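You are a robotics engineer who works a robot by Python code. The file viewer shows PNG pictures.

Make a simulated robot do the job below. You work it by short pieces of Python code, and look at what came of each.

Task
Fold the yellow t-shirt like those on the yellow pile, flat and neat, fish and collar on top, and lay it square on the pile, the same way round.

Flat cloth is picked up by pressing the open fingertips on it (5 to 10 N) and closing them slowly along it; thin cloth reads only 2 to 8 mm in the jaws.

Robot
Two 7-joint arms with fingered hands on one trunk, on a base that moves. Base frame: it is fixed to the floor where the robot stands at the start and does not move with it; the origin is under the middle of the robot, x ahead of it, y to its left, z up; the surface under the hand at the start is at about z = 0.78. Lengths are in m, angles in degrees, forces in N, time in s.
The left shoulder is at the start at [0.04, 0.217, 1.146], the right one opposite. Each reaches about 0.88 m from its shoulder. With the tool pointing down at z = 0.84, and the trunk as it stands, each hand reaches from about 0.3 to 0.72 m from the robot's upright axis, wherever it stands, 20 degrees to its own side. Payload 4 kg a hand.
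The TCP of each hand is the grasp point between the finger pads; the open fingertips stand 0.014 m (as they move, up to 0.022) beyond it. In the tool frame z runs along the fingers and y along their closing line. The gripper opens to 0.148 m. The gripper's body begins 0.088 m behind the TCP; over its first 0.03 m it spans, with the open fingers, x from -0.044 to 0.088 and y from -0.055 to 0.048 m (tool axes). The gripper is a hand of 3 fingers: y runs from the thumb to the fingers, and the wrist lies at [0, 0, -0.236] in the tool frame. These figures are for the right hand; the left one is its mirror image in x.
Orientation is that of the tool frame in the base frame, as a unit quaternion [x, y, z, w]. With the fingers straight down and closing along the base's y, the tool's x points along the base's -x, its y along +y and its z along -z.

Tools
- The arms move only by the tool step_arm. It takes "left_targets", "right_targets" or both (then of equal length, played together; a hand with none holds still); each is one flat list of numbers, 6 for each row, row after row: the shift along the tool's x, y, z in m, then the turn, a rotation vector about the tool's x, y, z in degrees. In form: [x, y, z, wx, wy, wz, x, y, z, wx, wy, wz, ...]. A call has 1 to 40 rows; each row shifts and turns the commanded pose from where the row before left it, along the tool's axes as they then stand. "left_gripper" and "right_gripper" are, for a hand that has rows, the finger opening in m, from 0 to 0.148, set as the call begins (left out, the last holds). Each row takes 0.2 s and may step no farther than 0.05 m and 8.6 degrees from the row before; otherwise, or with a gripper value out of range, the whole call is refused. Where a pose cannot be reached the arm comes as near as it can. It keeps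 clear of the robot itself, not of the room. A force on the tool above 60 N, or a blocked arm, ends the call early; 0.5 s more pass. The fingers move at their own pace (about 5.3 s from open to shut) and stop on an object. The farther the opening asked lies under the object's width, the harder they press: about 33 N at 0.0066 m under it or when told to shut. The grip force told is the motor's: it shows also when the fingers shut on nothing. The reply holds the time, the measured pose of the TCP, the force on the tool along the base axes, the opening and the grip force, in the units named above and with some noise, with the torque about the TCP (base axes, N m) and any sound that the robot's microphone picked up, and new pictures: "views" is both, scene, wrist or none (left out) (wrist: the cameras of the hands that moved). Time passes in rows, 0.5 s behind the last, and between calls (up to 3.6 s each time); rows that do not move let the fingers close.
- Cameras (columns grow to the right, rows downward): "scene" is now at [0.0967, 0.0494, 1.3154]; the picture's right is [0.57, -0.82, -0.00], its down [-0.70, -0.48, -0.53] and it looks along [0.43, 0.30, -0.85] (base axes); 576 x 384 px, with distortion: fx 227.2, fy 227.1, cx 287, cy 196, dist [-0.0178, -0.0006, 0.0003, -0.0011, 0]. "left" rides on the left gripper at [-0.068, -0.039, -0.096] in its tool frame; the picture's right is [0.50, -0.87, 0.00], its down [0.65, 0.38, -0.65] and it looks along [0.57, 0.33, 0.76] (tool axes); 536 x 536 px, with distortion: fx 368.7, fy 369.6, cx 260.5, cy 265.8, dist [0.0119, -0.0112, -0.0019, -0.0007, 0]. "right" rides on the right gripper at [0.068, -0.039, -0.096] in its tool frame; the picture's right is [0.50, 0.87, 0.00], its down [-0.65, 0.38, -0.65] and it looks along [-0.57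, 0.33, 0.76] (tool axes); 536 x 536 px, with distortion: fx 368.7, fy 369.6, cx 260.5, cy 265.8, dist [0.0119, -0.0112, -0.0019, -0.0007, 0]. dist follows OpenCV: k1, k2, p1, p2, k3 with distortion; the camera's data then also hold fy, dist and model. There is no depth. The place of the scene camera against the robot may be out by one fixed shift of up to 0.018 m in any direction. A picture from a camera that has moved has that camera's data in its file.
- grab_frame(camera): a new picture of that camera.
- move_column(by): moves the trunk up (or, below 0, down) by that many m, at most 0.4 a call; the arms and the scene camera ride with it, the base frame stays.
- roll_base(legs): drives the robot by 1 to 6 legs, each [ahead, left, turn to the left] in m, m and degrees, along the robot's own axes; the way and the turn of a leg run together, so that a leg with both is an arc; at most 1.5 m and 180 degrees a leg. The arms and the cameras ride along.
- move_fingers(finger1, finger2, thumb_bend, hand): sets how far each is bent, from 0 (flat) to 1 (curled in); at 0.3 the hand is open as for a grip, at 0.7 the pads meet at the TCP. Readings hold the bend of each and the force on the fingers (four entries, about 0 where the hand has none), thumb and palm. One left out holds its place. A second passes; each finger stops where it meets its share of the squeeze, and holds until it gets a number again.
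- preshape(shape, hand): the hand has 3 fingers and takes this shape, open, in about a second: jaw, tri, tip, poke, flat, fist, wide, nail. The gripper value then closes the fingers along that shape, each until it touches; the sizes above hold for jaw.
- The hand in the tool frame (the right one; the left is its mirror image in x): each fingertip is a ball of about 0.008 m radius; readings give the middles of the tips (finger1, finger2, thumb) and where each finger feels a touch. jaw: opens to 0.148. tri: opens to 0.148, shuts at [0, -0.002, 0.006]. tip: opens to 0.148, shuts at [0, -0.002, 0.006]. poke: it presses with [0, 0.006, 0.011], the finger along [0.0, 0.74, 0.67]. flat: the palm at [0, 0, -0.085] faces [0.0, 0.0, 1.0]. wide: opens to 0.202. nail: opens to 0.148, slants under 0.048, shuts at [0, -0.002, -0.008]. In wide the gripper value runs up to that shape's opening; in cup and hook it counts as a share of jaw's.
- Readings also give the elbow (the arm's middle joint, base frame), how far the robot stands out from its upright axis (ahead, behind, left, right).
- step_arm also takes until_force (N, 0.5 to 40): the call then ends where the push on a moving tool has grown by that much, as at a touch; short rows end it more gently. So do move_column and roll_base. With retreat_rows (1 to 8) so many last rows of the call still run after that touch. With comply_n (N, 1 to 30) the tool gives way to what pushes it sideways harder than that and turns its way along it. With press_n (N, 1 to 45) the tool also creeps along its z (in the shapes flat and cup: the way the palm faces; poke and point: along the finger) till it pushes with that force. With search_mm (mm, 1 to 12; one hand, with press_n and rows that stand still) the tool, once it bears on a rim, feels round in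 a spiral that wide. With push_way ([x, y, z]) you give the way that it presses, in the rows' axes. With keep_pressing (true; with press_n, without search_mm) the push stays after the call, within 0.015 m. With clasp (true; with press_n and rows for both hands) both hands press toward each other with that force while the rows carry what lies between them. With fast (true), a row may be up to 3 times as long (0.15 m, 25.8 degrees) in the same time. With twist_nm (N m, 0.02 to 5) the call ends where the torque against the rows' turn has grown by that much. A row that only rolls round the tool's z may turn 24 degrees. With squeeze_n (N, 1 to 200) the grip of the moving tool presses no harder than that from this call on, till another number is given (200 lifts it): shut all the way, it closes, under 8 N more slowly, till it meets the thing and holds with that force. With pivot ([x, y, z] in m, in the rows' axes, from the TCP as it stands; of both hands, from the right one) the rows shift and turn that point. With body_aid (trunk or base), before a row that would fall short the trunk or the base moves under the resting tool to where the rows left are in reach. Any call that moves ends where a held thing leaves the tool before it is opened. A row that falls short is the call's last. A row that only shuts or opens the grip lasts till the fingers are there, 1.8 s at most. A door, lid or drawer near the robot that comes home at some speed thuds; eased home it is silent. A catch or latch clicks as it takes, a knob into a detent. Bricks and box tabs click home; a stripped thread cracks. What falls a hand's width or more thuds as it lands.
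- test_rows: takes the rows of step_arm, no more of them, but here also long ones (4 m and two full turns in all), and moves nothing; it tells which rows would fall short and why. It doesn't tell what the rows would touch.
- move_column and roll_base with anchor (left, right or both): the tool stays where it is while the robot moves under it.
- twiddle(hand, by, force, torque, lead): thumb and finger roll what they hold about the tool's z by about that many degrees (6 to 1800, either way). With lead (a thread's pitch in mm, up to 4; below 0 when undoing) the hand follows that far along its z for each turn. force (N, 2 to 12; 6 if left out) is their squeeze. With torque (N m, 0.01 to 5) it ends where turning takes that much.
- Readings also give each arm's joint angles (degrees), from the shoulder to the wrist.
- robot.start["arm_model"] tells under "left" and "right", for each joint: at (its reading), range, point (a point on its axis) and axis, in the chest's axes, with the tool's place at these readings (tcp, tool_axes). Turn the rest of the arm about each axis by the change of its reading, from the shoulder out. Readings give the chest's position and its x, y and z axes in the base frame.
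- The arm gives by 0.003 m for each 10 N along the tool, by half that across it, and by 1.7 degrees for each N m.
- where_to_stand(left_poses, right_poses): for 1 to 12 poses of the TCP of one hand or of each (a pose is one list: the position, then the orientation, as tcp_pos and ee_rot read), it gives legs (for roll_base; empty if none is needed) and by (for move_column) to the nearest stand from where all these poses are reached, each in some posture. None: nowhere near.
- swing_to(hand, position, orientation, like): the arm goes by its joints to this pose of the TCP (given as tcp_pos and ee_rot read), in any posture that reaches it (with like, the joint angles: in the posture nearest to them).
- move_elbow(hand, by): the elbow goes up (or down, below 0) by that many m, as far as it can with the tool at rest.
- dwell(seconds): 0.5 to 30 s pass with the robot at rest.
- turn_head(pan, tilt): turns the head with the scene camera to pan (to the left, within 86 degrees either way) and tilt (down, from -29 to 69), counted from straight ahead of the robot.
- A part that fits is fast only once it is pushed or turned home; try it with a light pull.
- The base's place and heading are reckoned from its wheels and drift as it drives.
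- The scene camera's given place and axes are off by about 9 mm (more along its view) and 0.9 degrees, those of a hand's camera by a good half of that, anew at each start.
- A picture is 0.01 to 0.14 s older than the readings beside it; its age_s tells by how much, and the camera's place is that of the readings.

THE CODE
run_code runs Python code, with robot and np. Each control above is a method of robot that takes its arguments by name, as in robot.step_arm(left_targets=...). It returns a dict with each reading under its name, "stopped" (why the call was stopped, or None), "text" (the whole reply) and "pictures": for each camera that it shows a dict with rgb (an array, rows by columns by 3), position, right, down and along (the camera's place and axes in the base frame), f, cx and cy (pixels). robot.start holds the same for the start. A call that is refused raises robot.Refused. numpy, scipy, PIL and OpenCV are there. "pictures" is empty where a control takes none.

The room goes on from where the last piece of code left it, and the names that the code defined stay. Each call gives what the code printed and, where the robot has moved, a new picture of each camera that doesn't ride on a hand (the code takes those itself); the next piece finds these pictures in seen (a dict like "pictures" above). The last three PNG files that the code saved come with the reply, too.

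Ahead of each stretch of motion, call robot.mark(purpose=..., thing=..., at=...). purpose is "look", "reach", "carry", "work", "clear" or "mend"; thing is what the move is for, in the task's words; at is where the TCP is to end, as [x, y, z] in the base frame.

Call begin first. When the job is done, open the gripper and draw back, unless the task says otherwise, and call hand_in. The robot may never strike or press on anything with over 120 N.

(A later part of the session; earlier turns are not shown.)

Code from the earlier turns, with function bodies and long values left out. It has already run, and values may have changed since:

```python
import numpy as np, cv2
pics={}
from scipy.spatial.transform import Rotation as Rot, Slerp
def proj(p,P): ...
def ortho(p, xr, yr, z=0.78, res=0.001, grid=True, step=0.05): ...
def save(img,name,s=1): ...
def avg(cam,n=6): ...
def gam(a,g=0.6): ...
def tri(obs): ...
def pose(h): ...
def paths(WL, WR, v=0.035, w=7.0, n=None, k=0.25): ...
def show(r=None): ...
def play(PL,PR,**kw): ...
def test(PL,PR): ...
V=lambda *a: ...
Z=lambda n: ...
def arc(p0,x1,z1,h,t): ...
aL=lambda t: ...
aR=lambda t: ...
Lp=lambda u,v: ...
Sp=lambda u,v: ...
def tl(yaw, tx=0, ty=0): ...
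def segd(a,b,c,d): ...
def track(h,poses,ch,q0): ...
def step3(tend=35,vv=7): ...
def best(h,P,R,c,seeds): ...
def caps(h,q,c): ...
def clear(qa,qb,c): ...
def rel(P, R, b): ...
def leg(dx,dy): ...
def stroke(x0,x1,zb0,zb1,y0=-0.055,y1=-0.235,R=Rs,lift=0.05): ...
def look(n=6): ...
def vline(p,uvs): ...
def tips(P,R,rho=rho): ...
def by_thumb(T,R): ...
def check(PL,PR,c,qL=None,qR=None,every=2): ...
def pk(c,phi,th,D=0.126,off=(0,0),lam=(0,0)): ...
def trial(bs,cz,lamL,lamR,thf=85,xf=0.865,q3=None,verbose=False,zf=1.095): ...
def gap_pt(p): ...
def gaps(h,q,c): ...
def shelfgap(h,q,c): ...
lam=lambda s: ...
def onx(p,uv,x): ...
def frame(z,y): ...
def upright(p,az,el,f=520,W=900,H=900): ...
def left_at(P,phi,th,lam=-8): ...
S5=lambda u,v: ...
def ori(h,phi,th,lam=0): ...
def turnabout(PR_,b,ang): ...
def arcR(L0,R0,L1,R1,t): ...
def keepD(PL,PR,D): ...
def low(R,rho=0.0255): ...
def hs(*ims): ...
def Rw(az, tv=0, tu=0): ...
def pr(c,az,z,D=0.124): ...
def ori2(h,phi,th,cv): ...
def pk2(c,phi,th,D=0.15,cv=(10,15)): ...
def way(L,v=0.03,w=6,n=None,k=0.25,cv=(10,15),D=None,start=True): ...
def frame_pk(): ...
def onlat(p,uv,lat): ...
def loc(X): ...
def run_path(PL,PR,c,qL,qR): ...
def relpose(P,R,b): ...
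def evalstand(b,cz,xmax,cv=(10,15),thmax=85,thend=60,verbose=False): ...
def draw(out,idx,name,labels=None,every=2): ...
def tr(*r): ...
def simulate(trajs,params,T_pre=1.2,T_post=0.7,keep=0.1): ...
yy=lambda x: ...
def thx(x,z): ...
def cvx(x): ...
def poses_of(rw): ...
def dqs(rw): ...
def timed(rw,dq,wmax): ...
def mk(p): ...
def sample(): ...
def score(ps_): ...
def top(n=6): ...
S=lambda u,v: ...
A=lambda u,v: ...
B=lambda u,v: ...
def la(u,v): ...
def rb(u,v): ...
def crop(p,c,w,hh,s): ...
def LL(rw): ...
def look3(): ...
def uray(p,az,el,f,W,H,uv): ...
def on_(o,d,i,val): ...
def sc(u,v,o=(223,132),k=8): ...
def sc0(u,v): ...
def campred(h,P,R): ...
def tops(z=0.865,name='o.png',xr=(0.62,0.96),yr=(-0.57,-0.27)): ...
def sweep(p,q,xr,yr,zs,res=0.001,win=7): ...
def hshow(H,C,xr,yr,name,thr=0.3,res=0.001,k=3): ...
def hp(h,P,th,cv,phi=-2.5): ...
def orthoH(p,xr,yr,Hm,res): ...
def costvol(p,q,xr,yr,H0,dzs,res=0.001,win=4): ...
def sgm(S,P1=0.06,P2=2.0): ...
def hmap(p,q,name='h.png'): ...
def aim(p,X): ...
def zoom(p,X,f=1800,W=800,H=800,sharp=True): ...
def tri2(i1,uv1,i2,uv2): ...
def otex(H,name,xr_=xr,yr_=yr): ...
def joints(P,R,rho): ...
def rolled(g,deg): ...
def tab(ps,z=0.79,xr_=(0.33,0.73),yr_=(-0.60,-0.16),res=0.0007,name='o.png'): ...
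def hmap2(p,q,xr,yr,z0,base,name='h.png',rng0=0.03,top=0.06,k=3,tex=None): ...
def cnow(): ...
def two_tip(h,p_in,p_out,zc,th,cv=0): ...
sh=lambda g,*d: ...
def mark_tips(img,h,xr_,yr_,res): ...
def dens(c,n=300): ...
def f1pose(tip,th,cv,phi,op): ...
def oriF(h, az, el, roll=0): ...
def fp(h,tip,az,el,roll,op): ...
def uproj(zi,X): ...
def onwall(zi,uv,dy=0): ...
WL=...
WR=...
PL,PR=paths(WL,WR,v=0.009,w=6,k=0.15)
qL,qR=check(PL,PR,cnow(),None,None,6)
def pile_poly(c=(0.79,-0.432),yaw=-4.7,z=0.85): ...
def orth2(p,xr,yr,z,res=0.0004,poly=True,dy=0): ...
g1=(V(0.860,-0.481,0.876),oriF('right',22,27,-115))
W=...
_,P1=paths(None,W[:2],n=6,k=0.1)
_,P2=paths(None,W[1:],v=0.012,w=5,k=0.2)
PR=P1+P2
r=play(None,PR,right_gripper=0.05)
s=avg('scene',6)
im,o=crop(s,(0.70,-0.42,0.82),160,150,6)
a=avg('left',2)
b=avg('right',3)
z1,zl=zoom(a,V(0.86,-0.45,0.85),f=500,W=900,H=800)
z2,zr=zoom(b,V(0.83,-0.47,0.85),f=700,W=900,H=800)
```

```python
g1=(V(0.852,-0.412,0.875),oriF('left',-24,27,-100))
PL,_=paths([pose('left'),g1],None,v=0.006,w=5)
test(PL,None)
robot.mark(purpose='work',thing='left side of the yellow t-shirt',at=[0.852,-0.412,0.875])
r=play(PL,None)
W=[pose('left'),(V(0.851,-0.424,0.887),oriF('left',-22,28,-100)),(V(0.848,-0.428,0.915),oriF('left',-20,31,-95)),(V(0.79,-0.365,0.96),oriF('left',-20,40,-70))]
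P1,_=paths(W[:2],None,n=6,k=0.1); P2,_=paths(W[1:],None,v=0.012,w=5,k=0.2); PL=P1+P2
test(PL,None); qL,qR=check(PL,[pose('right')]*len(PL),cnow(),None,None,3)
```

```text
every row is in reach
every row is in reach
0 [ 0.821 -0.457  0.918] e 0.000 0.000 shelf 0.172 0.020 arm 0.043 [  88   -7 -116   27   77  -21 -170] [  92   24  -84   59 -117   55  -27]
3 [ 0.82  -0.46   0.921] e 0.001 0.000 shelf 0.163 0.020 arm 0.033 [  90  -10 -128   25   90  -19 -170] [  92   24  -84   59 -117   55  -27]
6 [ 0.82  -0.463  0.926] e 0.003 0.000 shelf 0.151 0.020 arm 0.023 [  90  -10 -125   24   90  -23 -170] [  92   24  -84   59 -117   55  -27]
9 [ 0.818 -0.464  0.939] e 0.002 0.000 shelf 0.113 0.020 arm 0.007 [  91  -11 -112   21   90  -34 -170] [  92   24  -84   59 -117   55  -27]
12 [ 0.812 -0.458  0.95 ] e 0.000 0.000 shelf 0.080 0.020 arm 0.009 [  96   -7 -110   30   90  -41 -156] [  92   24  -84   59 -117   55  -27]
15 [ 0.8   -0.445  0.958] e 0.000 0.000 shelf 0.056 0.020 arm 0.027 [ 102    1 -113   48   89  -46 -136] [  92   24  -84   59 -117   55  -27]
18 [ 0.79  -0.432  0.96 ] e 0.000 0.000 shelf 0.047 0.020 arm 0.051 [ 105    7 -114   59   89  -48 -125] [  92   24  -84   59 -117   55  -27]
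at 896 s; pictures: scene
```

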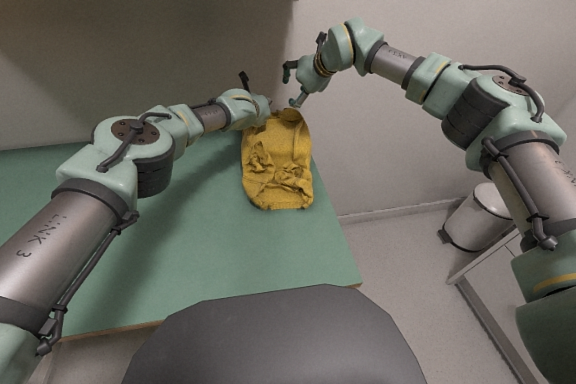

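```python
W=[pose('left'),(V(0.851,-0.424,0.887),oriF('left',-22,28,-97)),(V(0.848,-0.428,0.915),oriF('left',-20,30,-92)),(V(0.785,-0.345,0.955),oriF('left',-26,36,-62))]
P1,_=paths(W[:2],None,n=6,k=0.1); P2,_=paths(W[1:],None,v=0.012,w=5,k=0.2); PL=P1+P2
_,PR=paths(None,[pose('right'),(V(0.775,-0.535,0.955),oriF('right',22,36,-62))],n=8); PR+=[PR[-1]]*(len(PL)-8)
test(PL,PR); qL,qR=check(PL,PR,cnow(),None,None,4)
robot.mark(purpose='clear',thing='left side of the yellow t-shirt',at=[0.785,-0.345,0.955])
r=play(PL,PR,left_gripper=0.05); show(r)
s=avg('scene',6); im,o=crop(s,(0.70,-0.42,0.82),160,150,6); save(im,'s.png'); print(o)
a=avg('left',4); b=avg('right',4)
z1,zl=zoom(a,V(0.83,-0.42,0.85),f=750,W=900,H=800); z2,zr=zoom(b,V(0.83,-0.45,0.85),f=750,W=900,H=800); save(np.hstack([z1,z2]),'z.png')
pics['k24']=(s,a,b)
Hh,Cc=hmap2(a,b,(0.72,0.93),(-0.56,-0.31),0.858,0.842,rng0=0.035)
```

```text
every row is in reach
0 [ 0.82  -0.458  0.918] e 0.000 0.000 shelf 0.172 0.022 arm 0.045 [  87   -7 -114   27   76  -21 -170] [  92   25  -84   60 -117   55  -25]
4 [ 0.816 -0.473  0.921] e 0.001 0.000 shelf 0.160 0.043 arm 0.051 [  89  -10 -125   23   90  -21 -170] [  89   29  -80   64 -118   54  -13]
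8 [ 0.812 -0.481  0.933] e 0.000 0.000 shelf 0.127 0.057 arm 0.047 [  90  -12 -116   20   92  -29 -170] [  87   32  -78   67 -118   52   -6]
12 [ 0.805 -0.476  0.946] e 0.000 0.000 shelf 0.091 0.057 arm 0.052 [  97   -5 -118   35   90  -34 -149] [  87   32  -78   67 -118   52   -6]
16 [ 0.79  -0.455  0.954] e 0.000 0.000 shelf 0.069 0.057 arm 0.084 [ 105    6 -121   57   85  -34 -126] [  87   32  -78   67 -118   52   -6]
19 [ 0.78  -0.44   0.955] e 0.000 0.000 shelf 0.067 0.057 arm 0.113 [ 108   12 -121   68   81  -34 -116] [  87   32  -78   67 -118   52   -6]
stopped: None t 900.7
left [0.7821, -0.344, 0.9555] z-axis [ 0.73 -0.35 -0.59] F [-0.7, -1.9, 1.9] open 0.0517 grip 0.0 q [101.9, 16.1, -106.6, 70.8, 75.7, -46.2, -116.3] elb [0.43, -0.044, 1.132]
right [0.7747, -0.5347, 0.9544] z-axis [ 0.75  0.3  -0.59] F [0.9, 0.2, 0.6] open 0.0493 grip 0.0 q [87.6, 32.5, -78.5, 68.7, -119.4, 52.9, -4.5] elb [0.339, -0.717, 1.058]
base [0.0134, -0.2952, -5.3] chest [0.0185, -0.2991, 1.0653]
   left joints allow a turn about the tool's z of : [60.0, -340.0]
   right joints allow a turn about the tool's z of : [210.0, -170.0]
(195, 75)
at 901 s; pictures: scene, s.png, z.png, h.png
```

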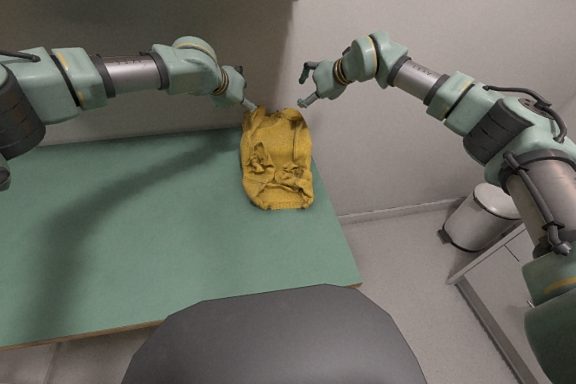

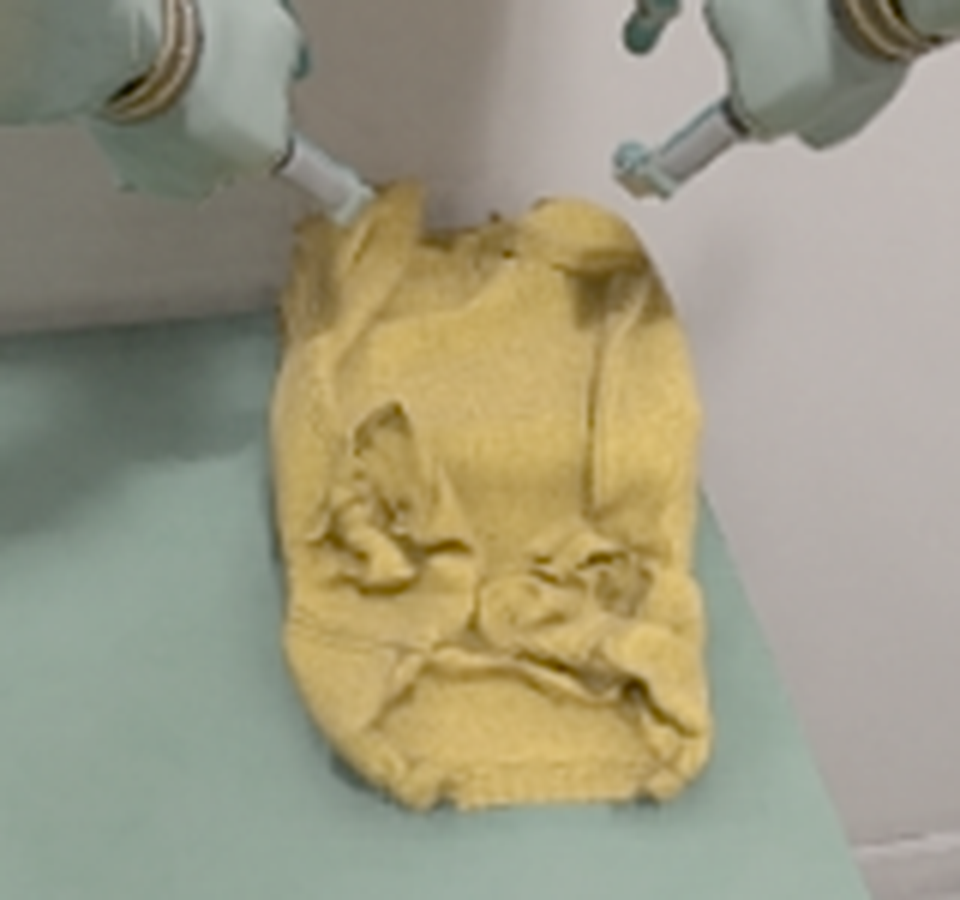

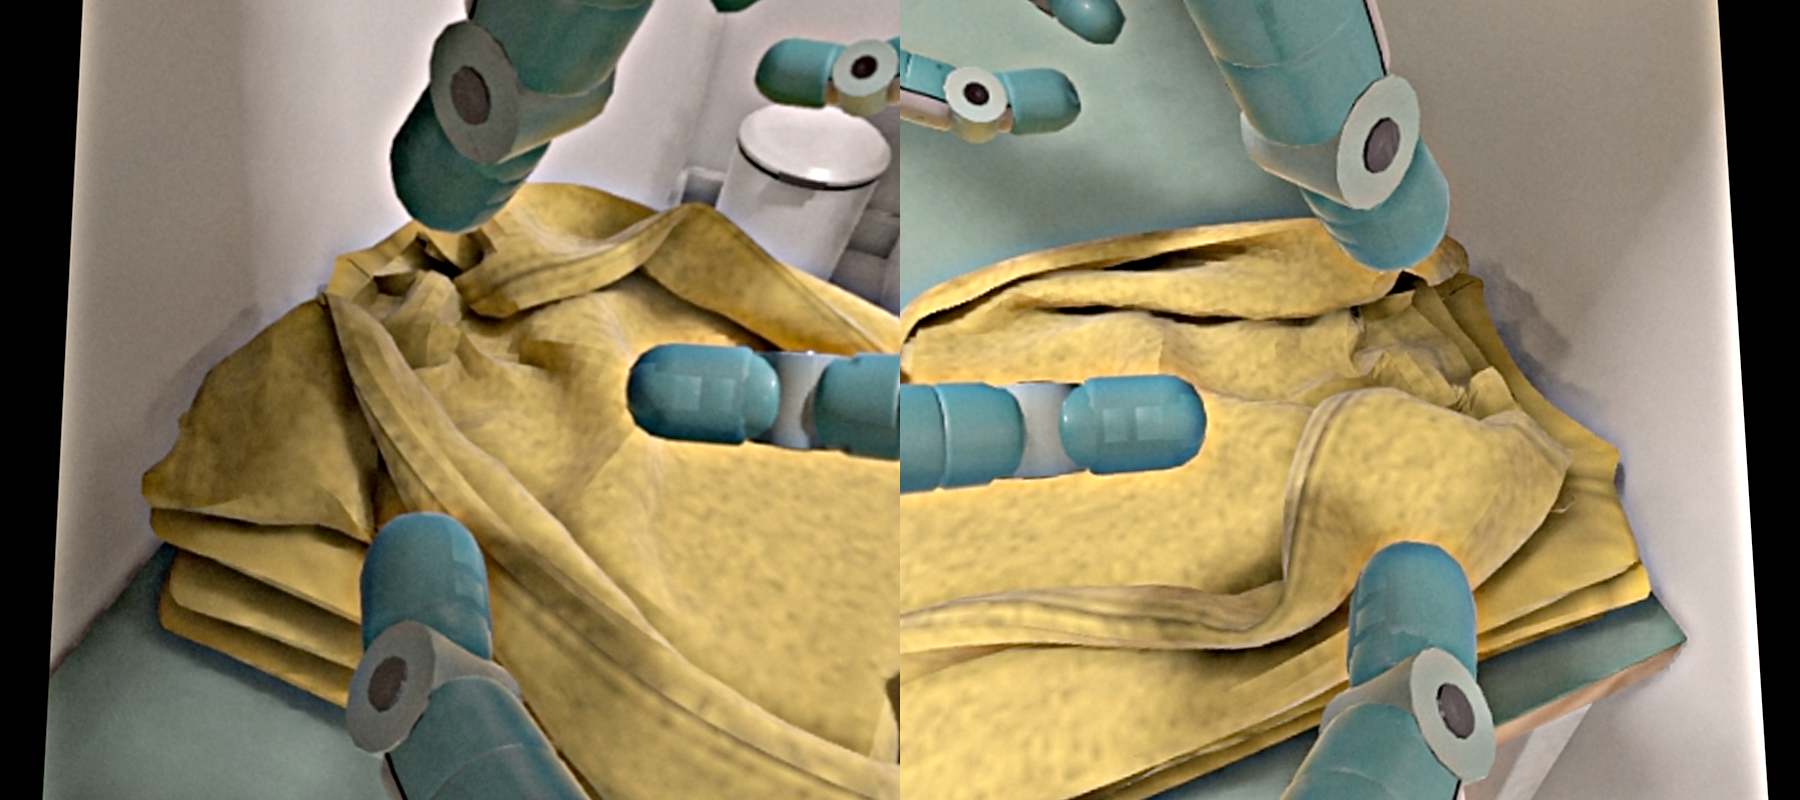

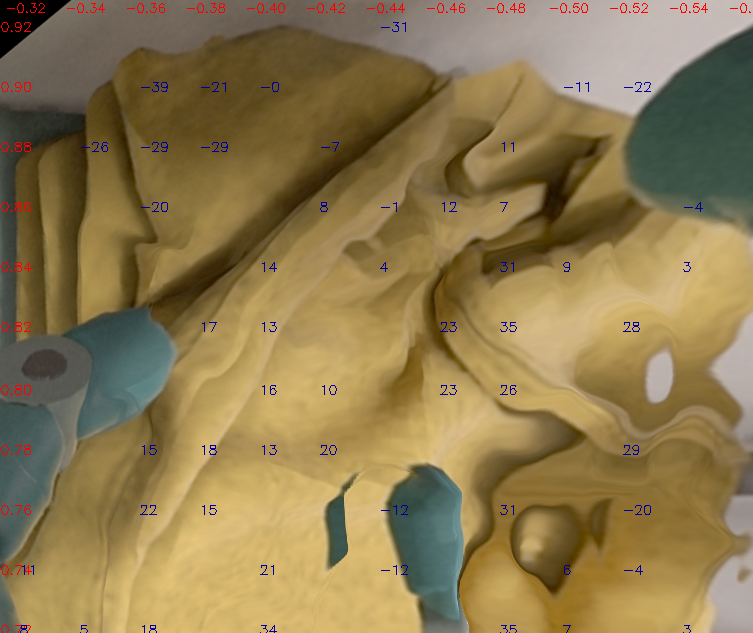

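```python
z1,zl=zoom(a,V(0.83,-0.42,0.85),f=1200,W=1300,H=1000); save(gam(z1,0.85),'z.png')
z2,zr=zoom(b,V(0.82,-0.45,0.85),f=1200,W=1300,H=1000); save(gam(z2,0.85),'y.png')
save(orth2(s,(0.44,0.96),(-0.58,-0.28),0.86,res=0.0005,dy=0.003),'o.png')
print(a['position'],b['position'])
```

```text
[ 0.7636 -0.262   1.0465] [ 0.7494 -0.6153  1.0455]
at 901 s; pictures: z.png, y.png, o.png
```

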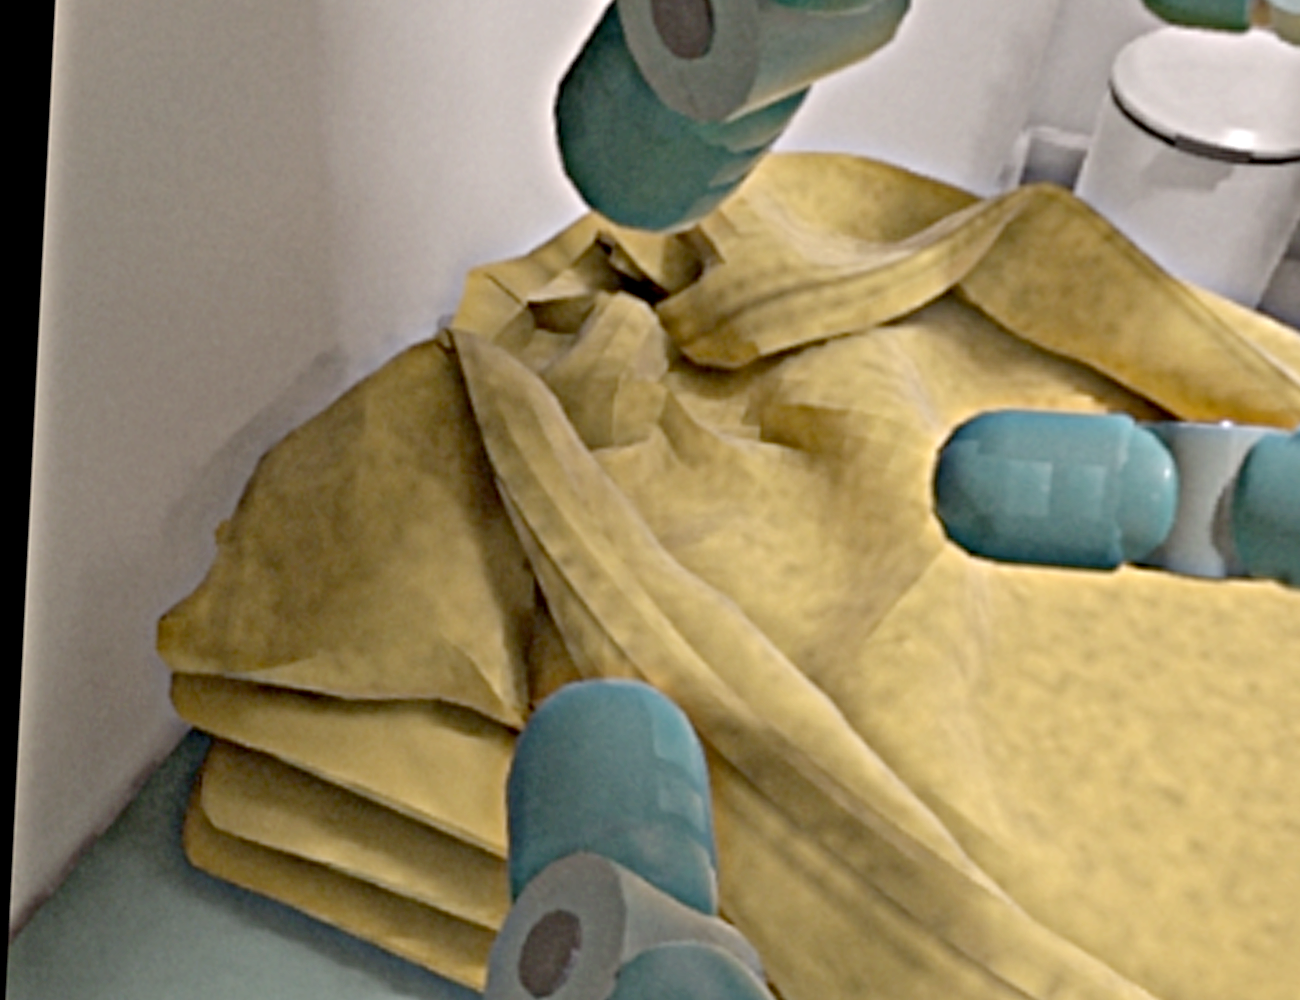

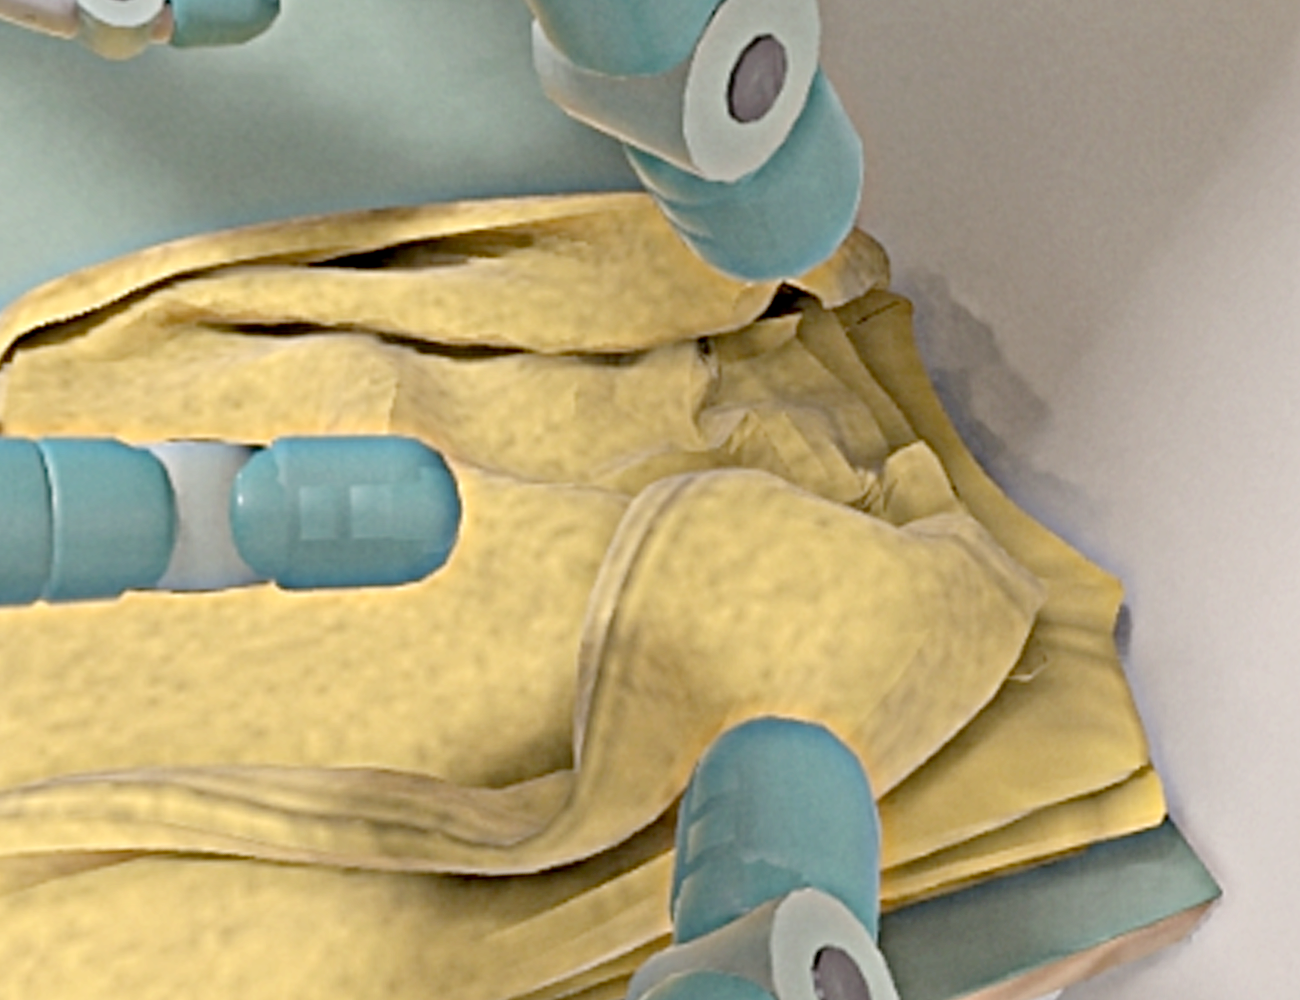

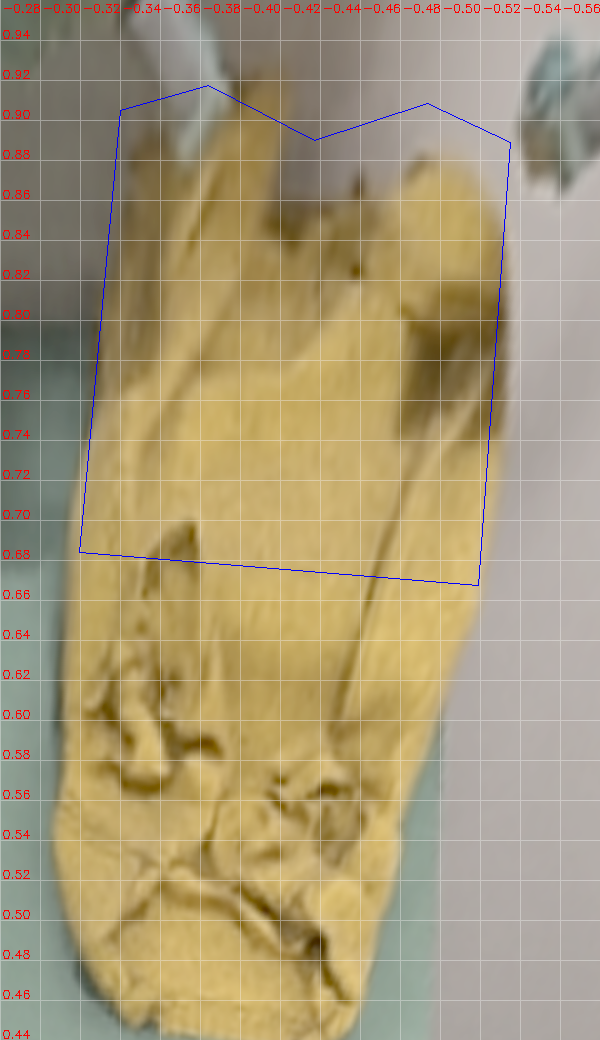

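```python
print('R kink',tri2(zl,(1040,187),zr,(520,860)))
print('R corner',tri2(zl,(720,365),zr,(700,475)))
print('R far',tri2(zl,(790,155),zr,(1040,590)))
print('L corner',tri2(zl,(455,330),zr,(790,283)))
print('hem lump',tri2(zl,(620,295),zr,(915,445)))
print('hem lump2',tri2(zl,(665,385),zr,(740,415)))
print('L fold hem',tri2(zl,(160,630),zr,(870,235)))
cl=dens(np.array([(455,330),(490,440),(540,540),(620,650),(740,770),(880,880),(1020,990)],float))
for uv in [(640,195),(520,198),(400,210),(260,225),(130,255),(40,295)]:
    res=[tri2(zl,u,zr,uv) for u in cl]; k=int(np.argmin([r[1] for r in res])); print('L seam',uv,cl[k].round(),res[k])
cr=dens(np.array([(0,800),(120,790),(260,805),(400,840),(520,850),(575,790),(595,650),(640,520),(700,478)],float))
for uv in [(1280,375),(1200,305),(1120,240),(1040,187),(950,250),(850,295),(760,320)]:
    res=[tri2(zl,uv,zr,u) for u in cr]; k=int(np.argmin([r[1] for r in res])); print('R seam',uv,cr[k].round(),res[k])
```

```text
R kink (array([ 0.7683, -0.5311,  0.8745]), 0.0089)
R corner (array([ 0.8284, -0.4562,  0.86  ]), 0.0013)
R far (array([ 0.8464, -0.5247,  0.8805]), 0.028)
L corner (array([ 0.871 , -0.4222,  0.8787]), 0.0098)
hem lump (array([ 0.8654, -0.4712,  0.8631]), 0.0145)
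hem lump2 (array([ 0.8402, -0.4452,  0.8615]), 0.0074)
L fold hem (array([ 0.9265, -0.3613,  0.83  ]), 0.009)
L seam (640, 195) [509. 478.] (array([ 0.8442, -0.3874,  0.8843]), 0.0)
L seam (520, 198) [592. 611.] (array([ 0.8197, -0.3695,  0.879 ]), 0.0001)
L seam (400, 210) [712. 742.] (array([ 0.7924, -0.3563,  0.8746]), 0.0001)
L seam (260, 225) [889. 887.] (array([ 0.7594, -0.345 ,  0.872 ]), 0.0001)
L seam (130, 255) [1020.  990.] (array([ 0.7325, -0.3396,  0.8676]), 0.01)
L seam (40, 295) [1020.  990.] (array([ 0.7209, -0.3431,  0.8633]), 0.0317)
R seam (1280, 375) [147. 793.] (array([ 0.7117, -0.4924,  0.8674]), 0.0002)
R seam (1200, 305) [274. 809.] (array([ 0.7309, -0.5056,  0.8707]), 0.0)
R seam (1120, 240) [424. 842.] (array([ 0.7513, -0.5213,  0.872 ]), 0.0001)
R seam (1040, 187) [561. 805.] (array([ 0.7725, -0.5267,  0.8777]), 0.0002)
R seam (950, 250) [593. 664.] (array([ 0.7875, -0.5009,  0.8727]), 0.0)
R seam (850, 295) [632. 542.] (array([ 0.8048, -0.477 ,  0.8718]), 0.0001)
R seam (760, 320) [687. 487.] (array([ 0.8218, -0.465 ,  0.8681]), 0.0001)
at 901 s; pictures: none, as the robot has not moved
```

```python
oR=oriF('right',28,35,-60); oR2=oriF('right',18,30,-60)
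WR=[pose('right'),(V(0.738,-0.565,0.915),oR),(V(0.735,-0.556,0.880),oR)]
WL=[pose('left'),(V(0.70,-0.34,0.955),Slerp([0,1],Rot.concatenate([pose('left')[1],hp('left',(0,0,0),20,10,-10)[1]]))(0.6)),hp('left',(0.615,-0.365,0.925),20,10,-10)]
PL,PR=paths(WL,WR,v=0.02,w=6)
_,P2=paths(None,[WR[-1],(V(0.775,-0.505,0.877),oR),(V(0.81,-0.476,0.876),oriF('right',24,33,-60)),(V(0.868,-0.466,0.877),oR2),(V(0.872,-0.470,0.905),oR2),(V(0.80,-0.52,0.945),oriF('right',22,34,-60))],v=0.012,w=5,k=0.15)
n0=len(PL); PR+=P2; PL+=[PL[-1]]*len(P2); print(n0,len(PL))
test(PL,PR); check(PL,PR,cnow(),None,None,4);
```

```text
11 39
every row is in reach
0 [ 0.772 -0.441  0.953] e 0.000 0.000 shelf 0.063 0.065 arm 0.119 [ 102   16 -107   70   79  -47 -118] [  87   33  -78   68 -118   52   -6]
4 [ 0.721 -0.452  0.936] e 0.000 0.000 shelf 0.033 0.125 arm 0.153 [ 108   16 -107   75  105  -64 -112] [  81   40  -76   74 -112   48  -13]
8 [ 0.684 -0.459  0.911] e 0.000 0.000 shelf 0.054 0.147 arm 0.148 [ 111   14 -109   81  116  -70 -101] [  78   40  -76   75 -113   45  -11]
12 [ 0.678 -0.456  0.902] e 0.000 0.000 shelf 0.063 0.146 arm 0.134 [ 111   13 -110   82  119  -71  -99] [  77   38  -76   74 -114   44  -10]
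16 [ 0.691 -0.439  0.901] e 0.000 0.000 shelf 0.063 0.127 arm 0.113 [ 111   13 -110   82  119  -71  -99] [  78   31  -76   67 -115   44  -10]
20 [ 0.708 -0.423  0.901] e 0.000 0.000 shelf 0.063 0.120 arm 0.084 [ 111   13 -110   82  119  -71  -99] [  79   23  -76   57 -118   41   -6]
24 [ 0.734 -0.416  0.901] e 0.000 0.000 shelf 0.063 0.125 arm 0.066 [ 111   13 -110   82  119  -71  -99] [  80   10  -73   33 -111   36  -17]
28 [ 0.743 -0.417  0.914] e 0.000 0.001 shelf 0.063 0.103 arm 0.071 [ 111   13 -110   82  119  -71  -99] [  84    0  -65   11 -102   36  -36]
32 [ 0.736 -0.425  0.928] e 0.000 0.000 shelf 0.063 0.068 arm 0.097 [ 111   13 -110   82  119  -71  -99] [  85   11  -72   31 -109   43  -21]
36 [ 0.714 -0.439  0.935] e 0.000 0.000 shelf 0.063 0.055 arm 0.123 [ 111   13 -110   82  119  -71  -99] [  86   24  -76   54 -116   47   -9]
38 [ 0.708 -0.442  0.935] e 0.000 0.000 shelf 0.063 0.059 arm 0.124 [ 111   13 -110   82  119  -71  -99] [  85   27  -77   59 -117   48   -7]
at 901 s; pictures: scene
```

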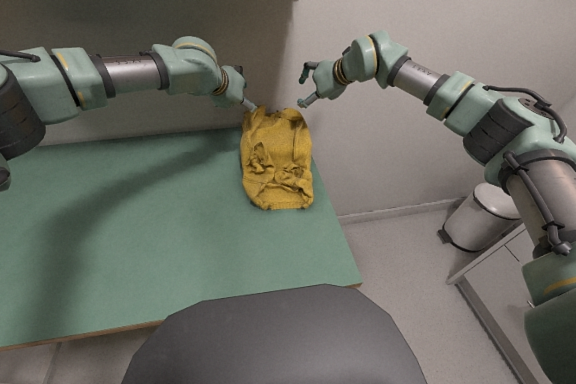

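```python
oR2=oriF('right',16,27,-60)
_,P2=paths(None,[WR[-1],(V(0.775,-0.505,0.879),oR),(V(0.81,-0.476,0.878),oriF('right',23,32,-60)),(V(0.868,-0.466,0.879),oR2),(V(0.870,-0.470,0.905),oR2),(V(0.80,-0.52,0.945),oriF('right',22,34,-60))],v=0.012,w=5,k=0.15)
PR=PR[:n0]+P2; PL=PL[:n0]+[PL[n0-1]]*len(P2)
robot.mark(purpose='work',thing='right side of the yellow t-shirt',at=[0.868,-0.466,0.879])
r=play(PL,PR,right_gripper=0.013); show(r)
s=avg('scene',6); im,o=crop(s,(0.70,-0.42,0.82),160,150,6); save(im,'s.png'); print(o)
a=avg('left',4); b=avg('right',4)
z1,zl=zoom(a,V(0.63,-0.38,0.82),f=800,W=1100,H=900); save(gam(z1,0.85),'z.png')
z2,zr=zoom(b,V(0.82,-0.46,0.85),f=800,W=1100,H=900); save(gam(z2,0.85),'y.png')
pics['k25']=(s,a,b); print(a['position'])
```

```text
stopped: None t 909.2
left [0.6143, -0.3653, 0.9249] z-axis [ 0.3  -0.23 -0.92] F [0.1, -0.6, 1.0] open 0.0517 grip 0.1 q [110.8, 13.5, -108.7, 83.9, 117.9, -71.4, -97.2] elb [0.418, -0.059, 1.186]
right [0.8009, -0.5204, 0.9455] z-axis [ 0.77  0.31 -0.56] F [0.5, 0.5, 0.6] open 0.0119 grip 0.1 q [85.4, 27.7, -76.1, 60.9, -118.4, 49.2, -5.8] elb [0.355, -0.691, 1.047]
base [0.0134, -0.2952, -5.3] chest [0.0184, -0.299, 1.0661]
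   left joints allow a turn about the tool's z of : [80.0, -300.0]
   right joints allow a turn about the tool's z of : [210.0, -170.0]
(195, 75)
[ 0.638  -0.2848  1.016 ]
at 909 s; pictures: scene, s.png, z.png, y.png
```

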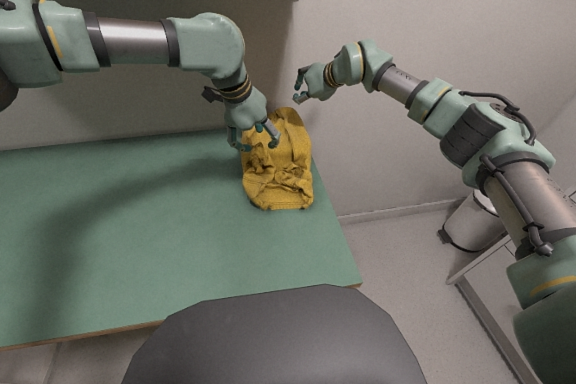

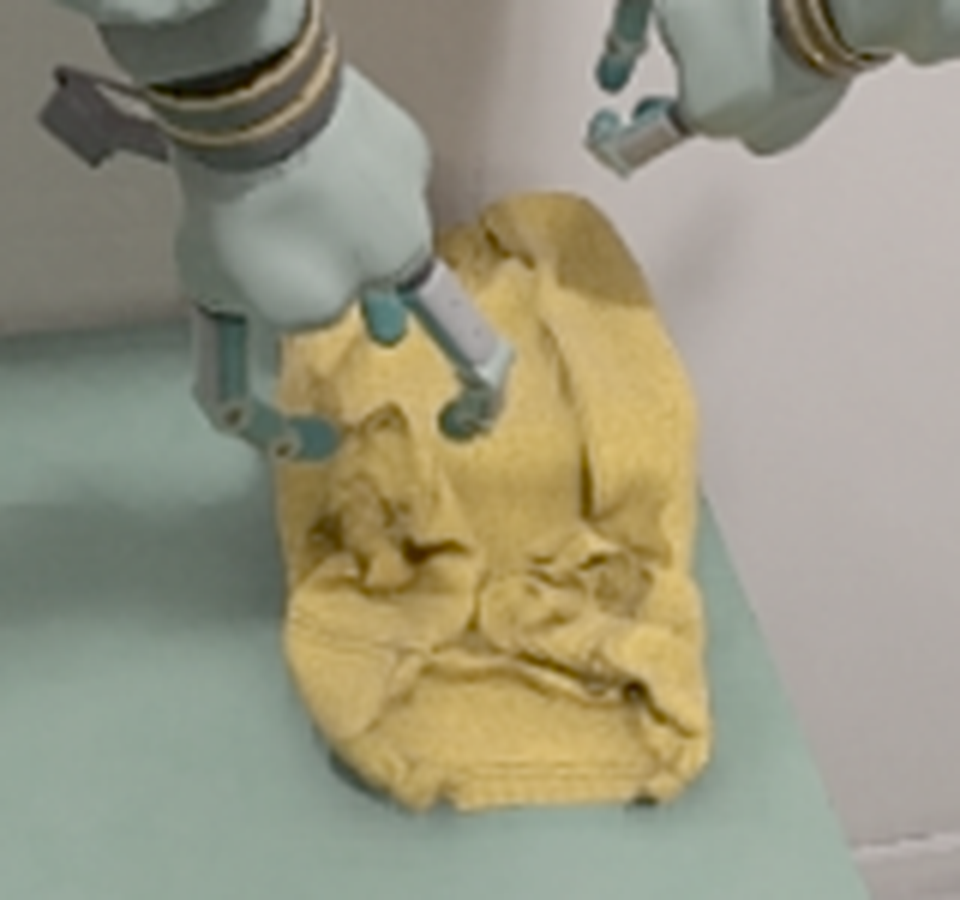

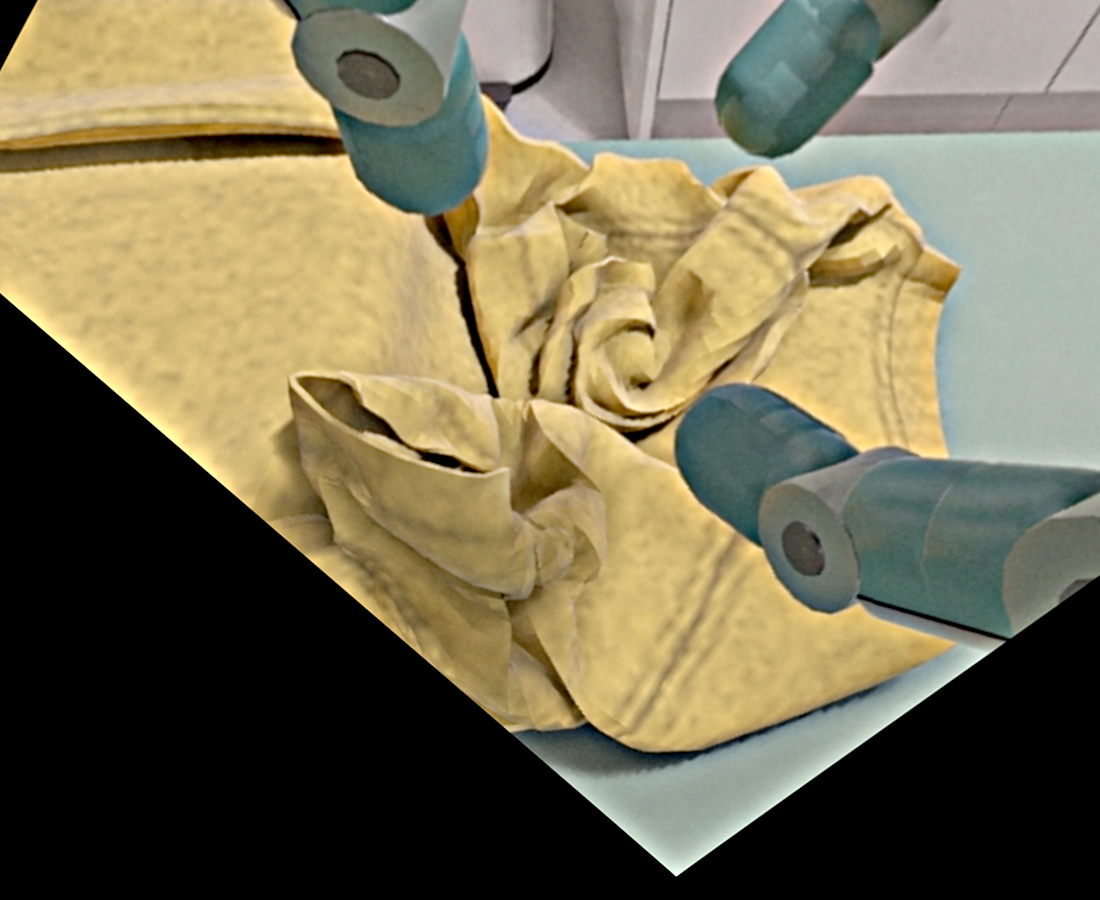

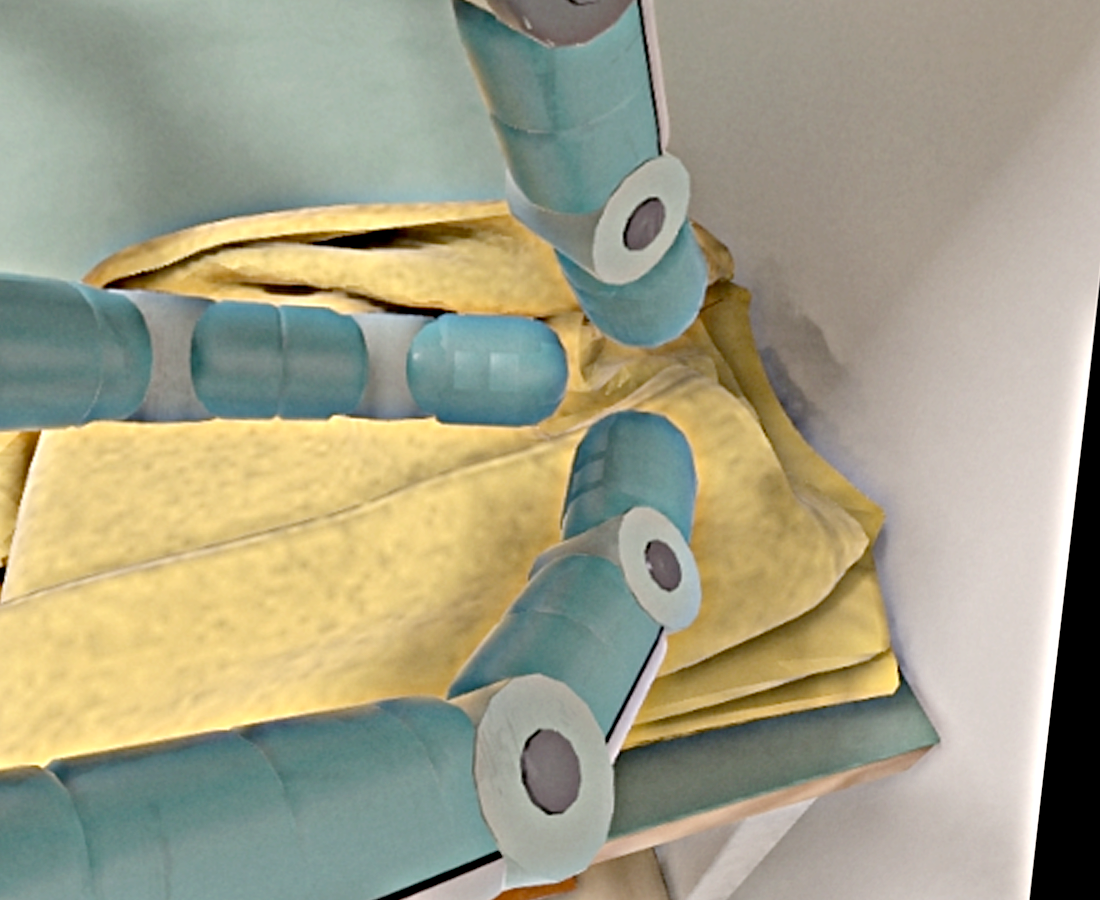

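```python
def tzs(zi,uv,suv,o=o,sc=6):
    p=zi[0]; o_,d=uray(*zi,uv)
    X,res=tri([(s,np.array(suv)/sc+np.array(o)-0.42),(p,proj(p,o_+0.15*d)[0])]); return X.round(3),res
print('cuff corner',tzs(zl,(292,378),(393,405)))
print('cuff mid',tzs(zl,(507,468),(350,503)))
print('knot',tzs(zl,(560,560),(378,570)))
print('neckR',tzs(zl,(958,268),(655,800)))
print('spiral',tzs(zl,(630,360),(522,605)))
a24=pics['k24'][1]
z1,zl24=zoom(a24,V(0.63,-0.38,0.82),f=1100,W=1100,H=900); save(gam(z1,0.85),'y.png')
im,o2=crop(s,(0.61,-0.40,0.82),80,80,12); save(im,'s.png'); print(o2)
for uv in [(292,378),(400,440),(507,468),(520,595),(560,540),(600,500),(540,402),(420,378)]:
    o_,d=uray(*zl,uv); print(uv,[(o_+d*(z-o_[2])/d[2]).round(3).tolist() for z in (0.83,0.845,0.86)])
```

```text
cuff corner (array([ 0.684, -0.374,  0.872]), [array([ 0.4, -0.5]), array([-4. , -1.8])])
cuff mid (array([ 0.639, -0.351,  0.856]), [array([ 2.1, -1.7]), array([-15.9,  -8.6])])
knot (array([ 0.63 , -0.352,  0.816]), [array([-0.4,  0.2]), array([2.5, 1.6])])
neckR (array([ 0.482, -0.45 ,  0.794]), [array([ 0.2, -0.2]), array([-0.9, -0.4])])
spiral (array([ 0.602, -0.416,  0.805]), [array([-0.1,  0.1]), array([0.5, 0.2])])
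(235, 130)
(292, 378) [[0.698, -0.403, 0.83], [0.693, -0.393, 0.845], [0.688, -0.384, 0.86]]
(400, 440) [[0.669, -0.381, 0.83], [0.667, -0.374, 0.845], [0.664, -0.366, 0.86]]
(507, 468) [[0.642, -0.371, 0.83], [0.641, -0.364, 0.845], [0.641, -0.357, 0.86]]
(520, 595) [[0.641, -0.338, 0.83], [0.641, -0.333, 0.845], [0.64, -0.329, 0.86]]
(560, 540) [[0.63, -0.35, 0.83], [0.631, -0.345, 0.845], [0.631, -0.34, 0.86]]
(600, 500) [[0.619, -0.36, 0.83], [0.621, -0.354, 0.845], [0.622, -0.348, 0.86]]
(540, 402) [[0.632, -0.39, 0.83], [0.632, -0.381, 0.845], [0.633, -0.373, 0.86]]
(420, 378) [[0.664, -0.4, 0.83], [0.662, -0.39, 0.845], [0.66, -0.381, 0.86]]
at 909 s; pictures: y.png, s.png
```

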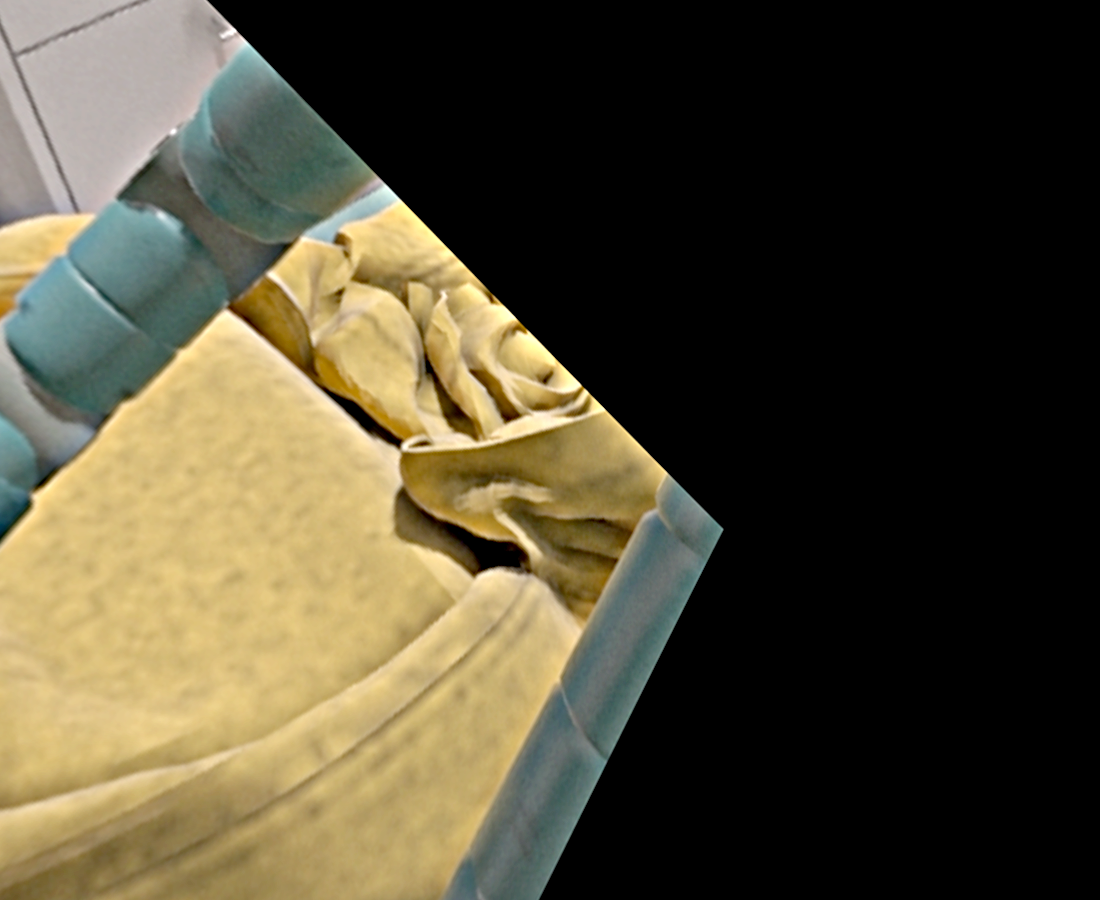

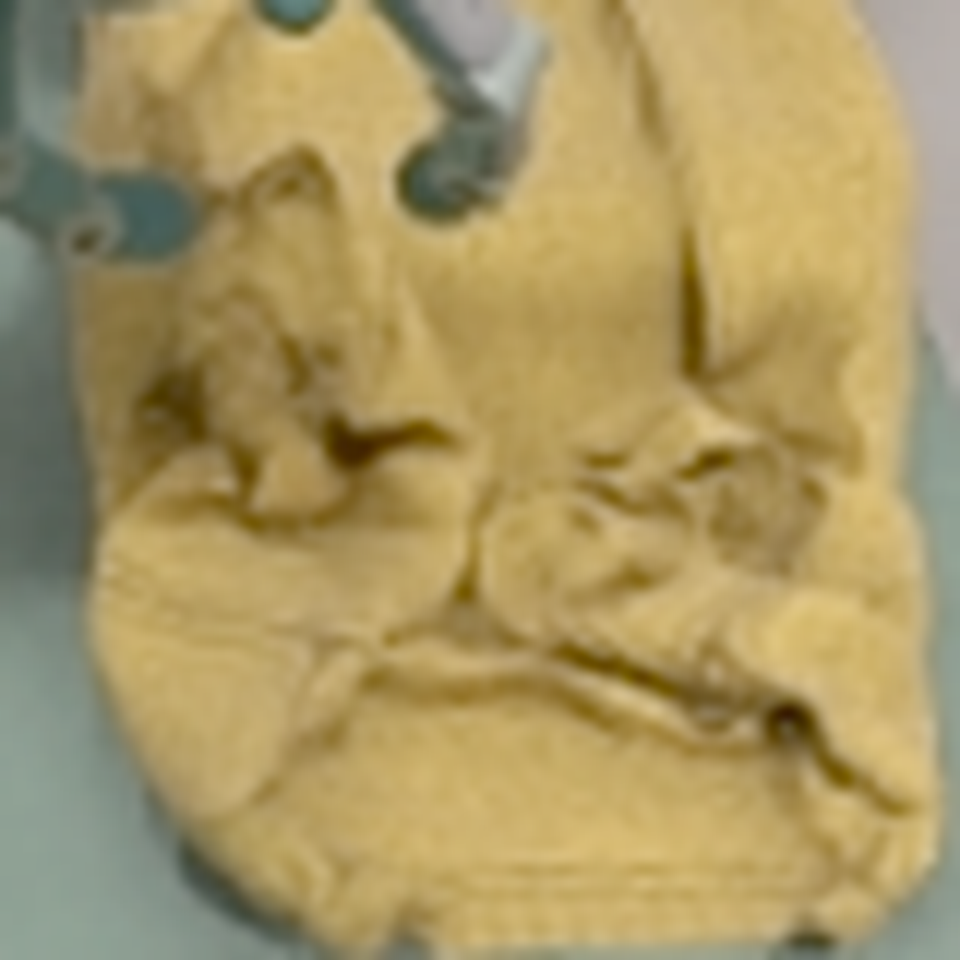

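```python
gC=hp('left',(0.653,-0.365,0.854),14,0,-48)
print(tips(*gC,0.028).round(3))
gA=hp('left',(0.648,-0.362,0.892),15,2,-42)
PL,_=paths([pose('left'),gA,gC],None,v=0.012,w=6)
test(PL,None); check(PL,[pose('right')]*len(PL),cnow(),None,None,3)
robot.mark(purpose='reach',thing='left sleeve of the yellow t-shirt',at=[0.653,-0.365,0.854])
r=play(PL,None,left_gripper=0.04); show(r)
a=avg('left',3); z1,zl=zoom(a,V(0.65,-0.365,0.85),f=700,W=1100,H=900); save(gam(z1,0.85),'z.png')
s=avg('scene',4); im,o2=crop(s,(0.63,-0.39,0.84),80,80,10); save(im,'s.png')
```

```text
[[ 0.627 -0.372  0.845]
 [ 0.663 -0.34   0.845]
 [ 0.672 -0.386  0.855]]
every row is in reach
0 [ 0.709 -0.443  0.935] e 0.000 0.000 shelf 0.059 0.058 arm 0.124 [ 109   13 -108   81  119  -73 -102] [  85   27  -76   59 -117   49   -8]
3 [ 0.719 -0.441  0.928] e 0.000 0.000 shelf 0.042 0.058 arm 0.117 [ 105   11 -104   71  124  -79 -122] [  85   27  -76   59 -117   49   -8]
6 [ 0.725 -0.441  0.917] e 0.000 0.000 shelf 0.046 0.058 arm 0.113 [ 100    8 -101   61  126  -85 -141] [  85   27  -76   59 -117   49   -8]
9 [ 0.727 -0.442  0.902] e 0.000 0.000 shelf 0.072 0.058 arm 0.115 [  97    7 -101   59  124  -84 -146] [  85   27  -76   59 -117   49   -8]
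10 [ 0.727 -0.443  0.9  ] e 0.000 0.000 shelf 0.076 0.058 arm 0.116 [  97    6 -101   59  123  -84 -147] [  85   27  -76   59 -117   49   -8]
stopped: None t 912.3
left [0.6526, -0.3652, 0.8544] z-axis [ 0.16 -0.18 -0.97] F [0.1, -0.2, 1.2] open 0.0401 grip 0.1 q [97.4, 7.2, -101.4, 61.3, 122.7, -83.5, -145.0] elb [0.436, -0.102, 1.108]
right [0.801, -0.5209, 0.9458] z-axis [ 0.77  0.31 -0.56] F [0.5, 0.6, 0.6] open 0.0119 grip 0.0 q [85.5, 27.7, -76.1, 61.0, -118.4, 49.2, -5.8] elb [0.355, -0.691, 1.047]
base [0.0134, -0.2952, -5.3] chest [0.0186, -0.2992, 1.0657]
   left joints allow a turn about the tool's z of : [30.0, -340.0]
at 912 s; pictures: scene, z.png, s.png
```

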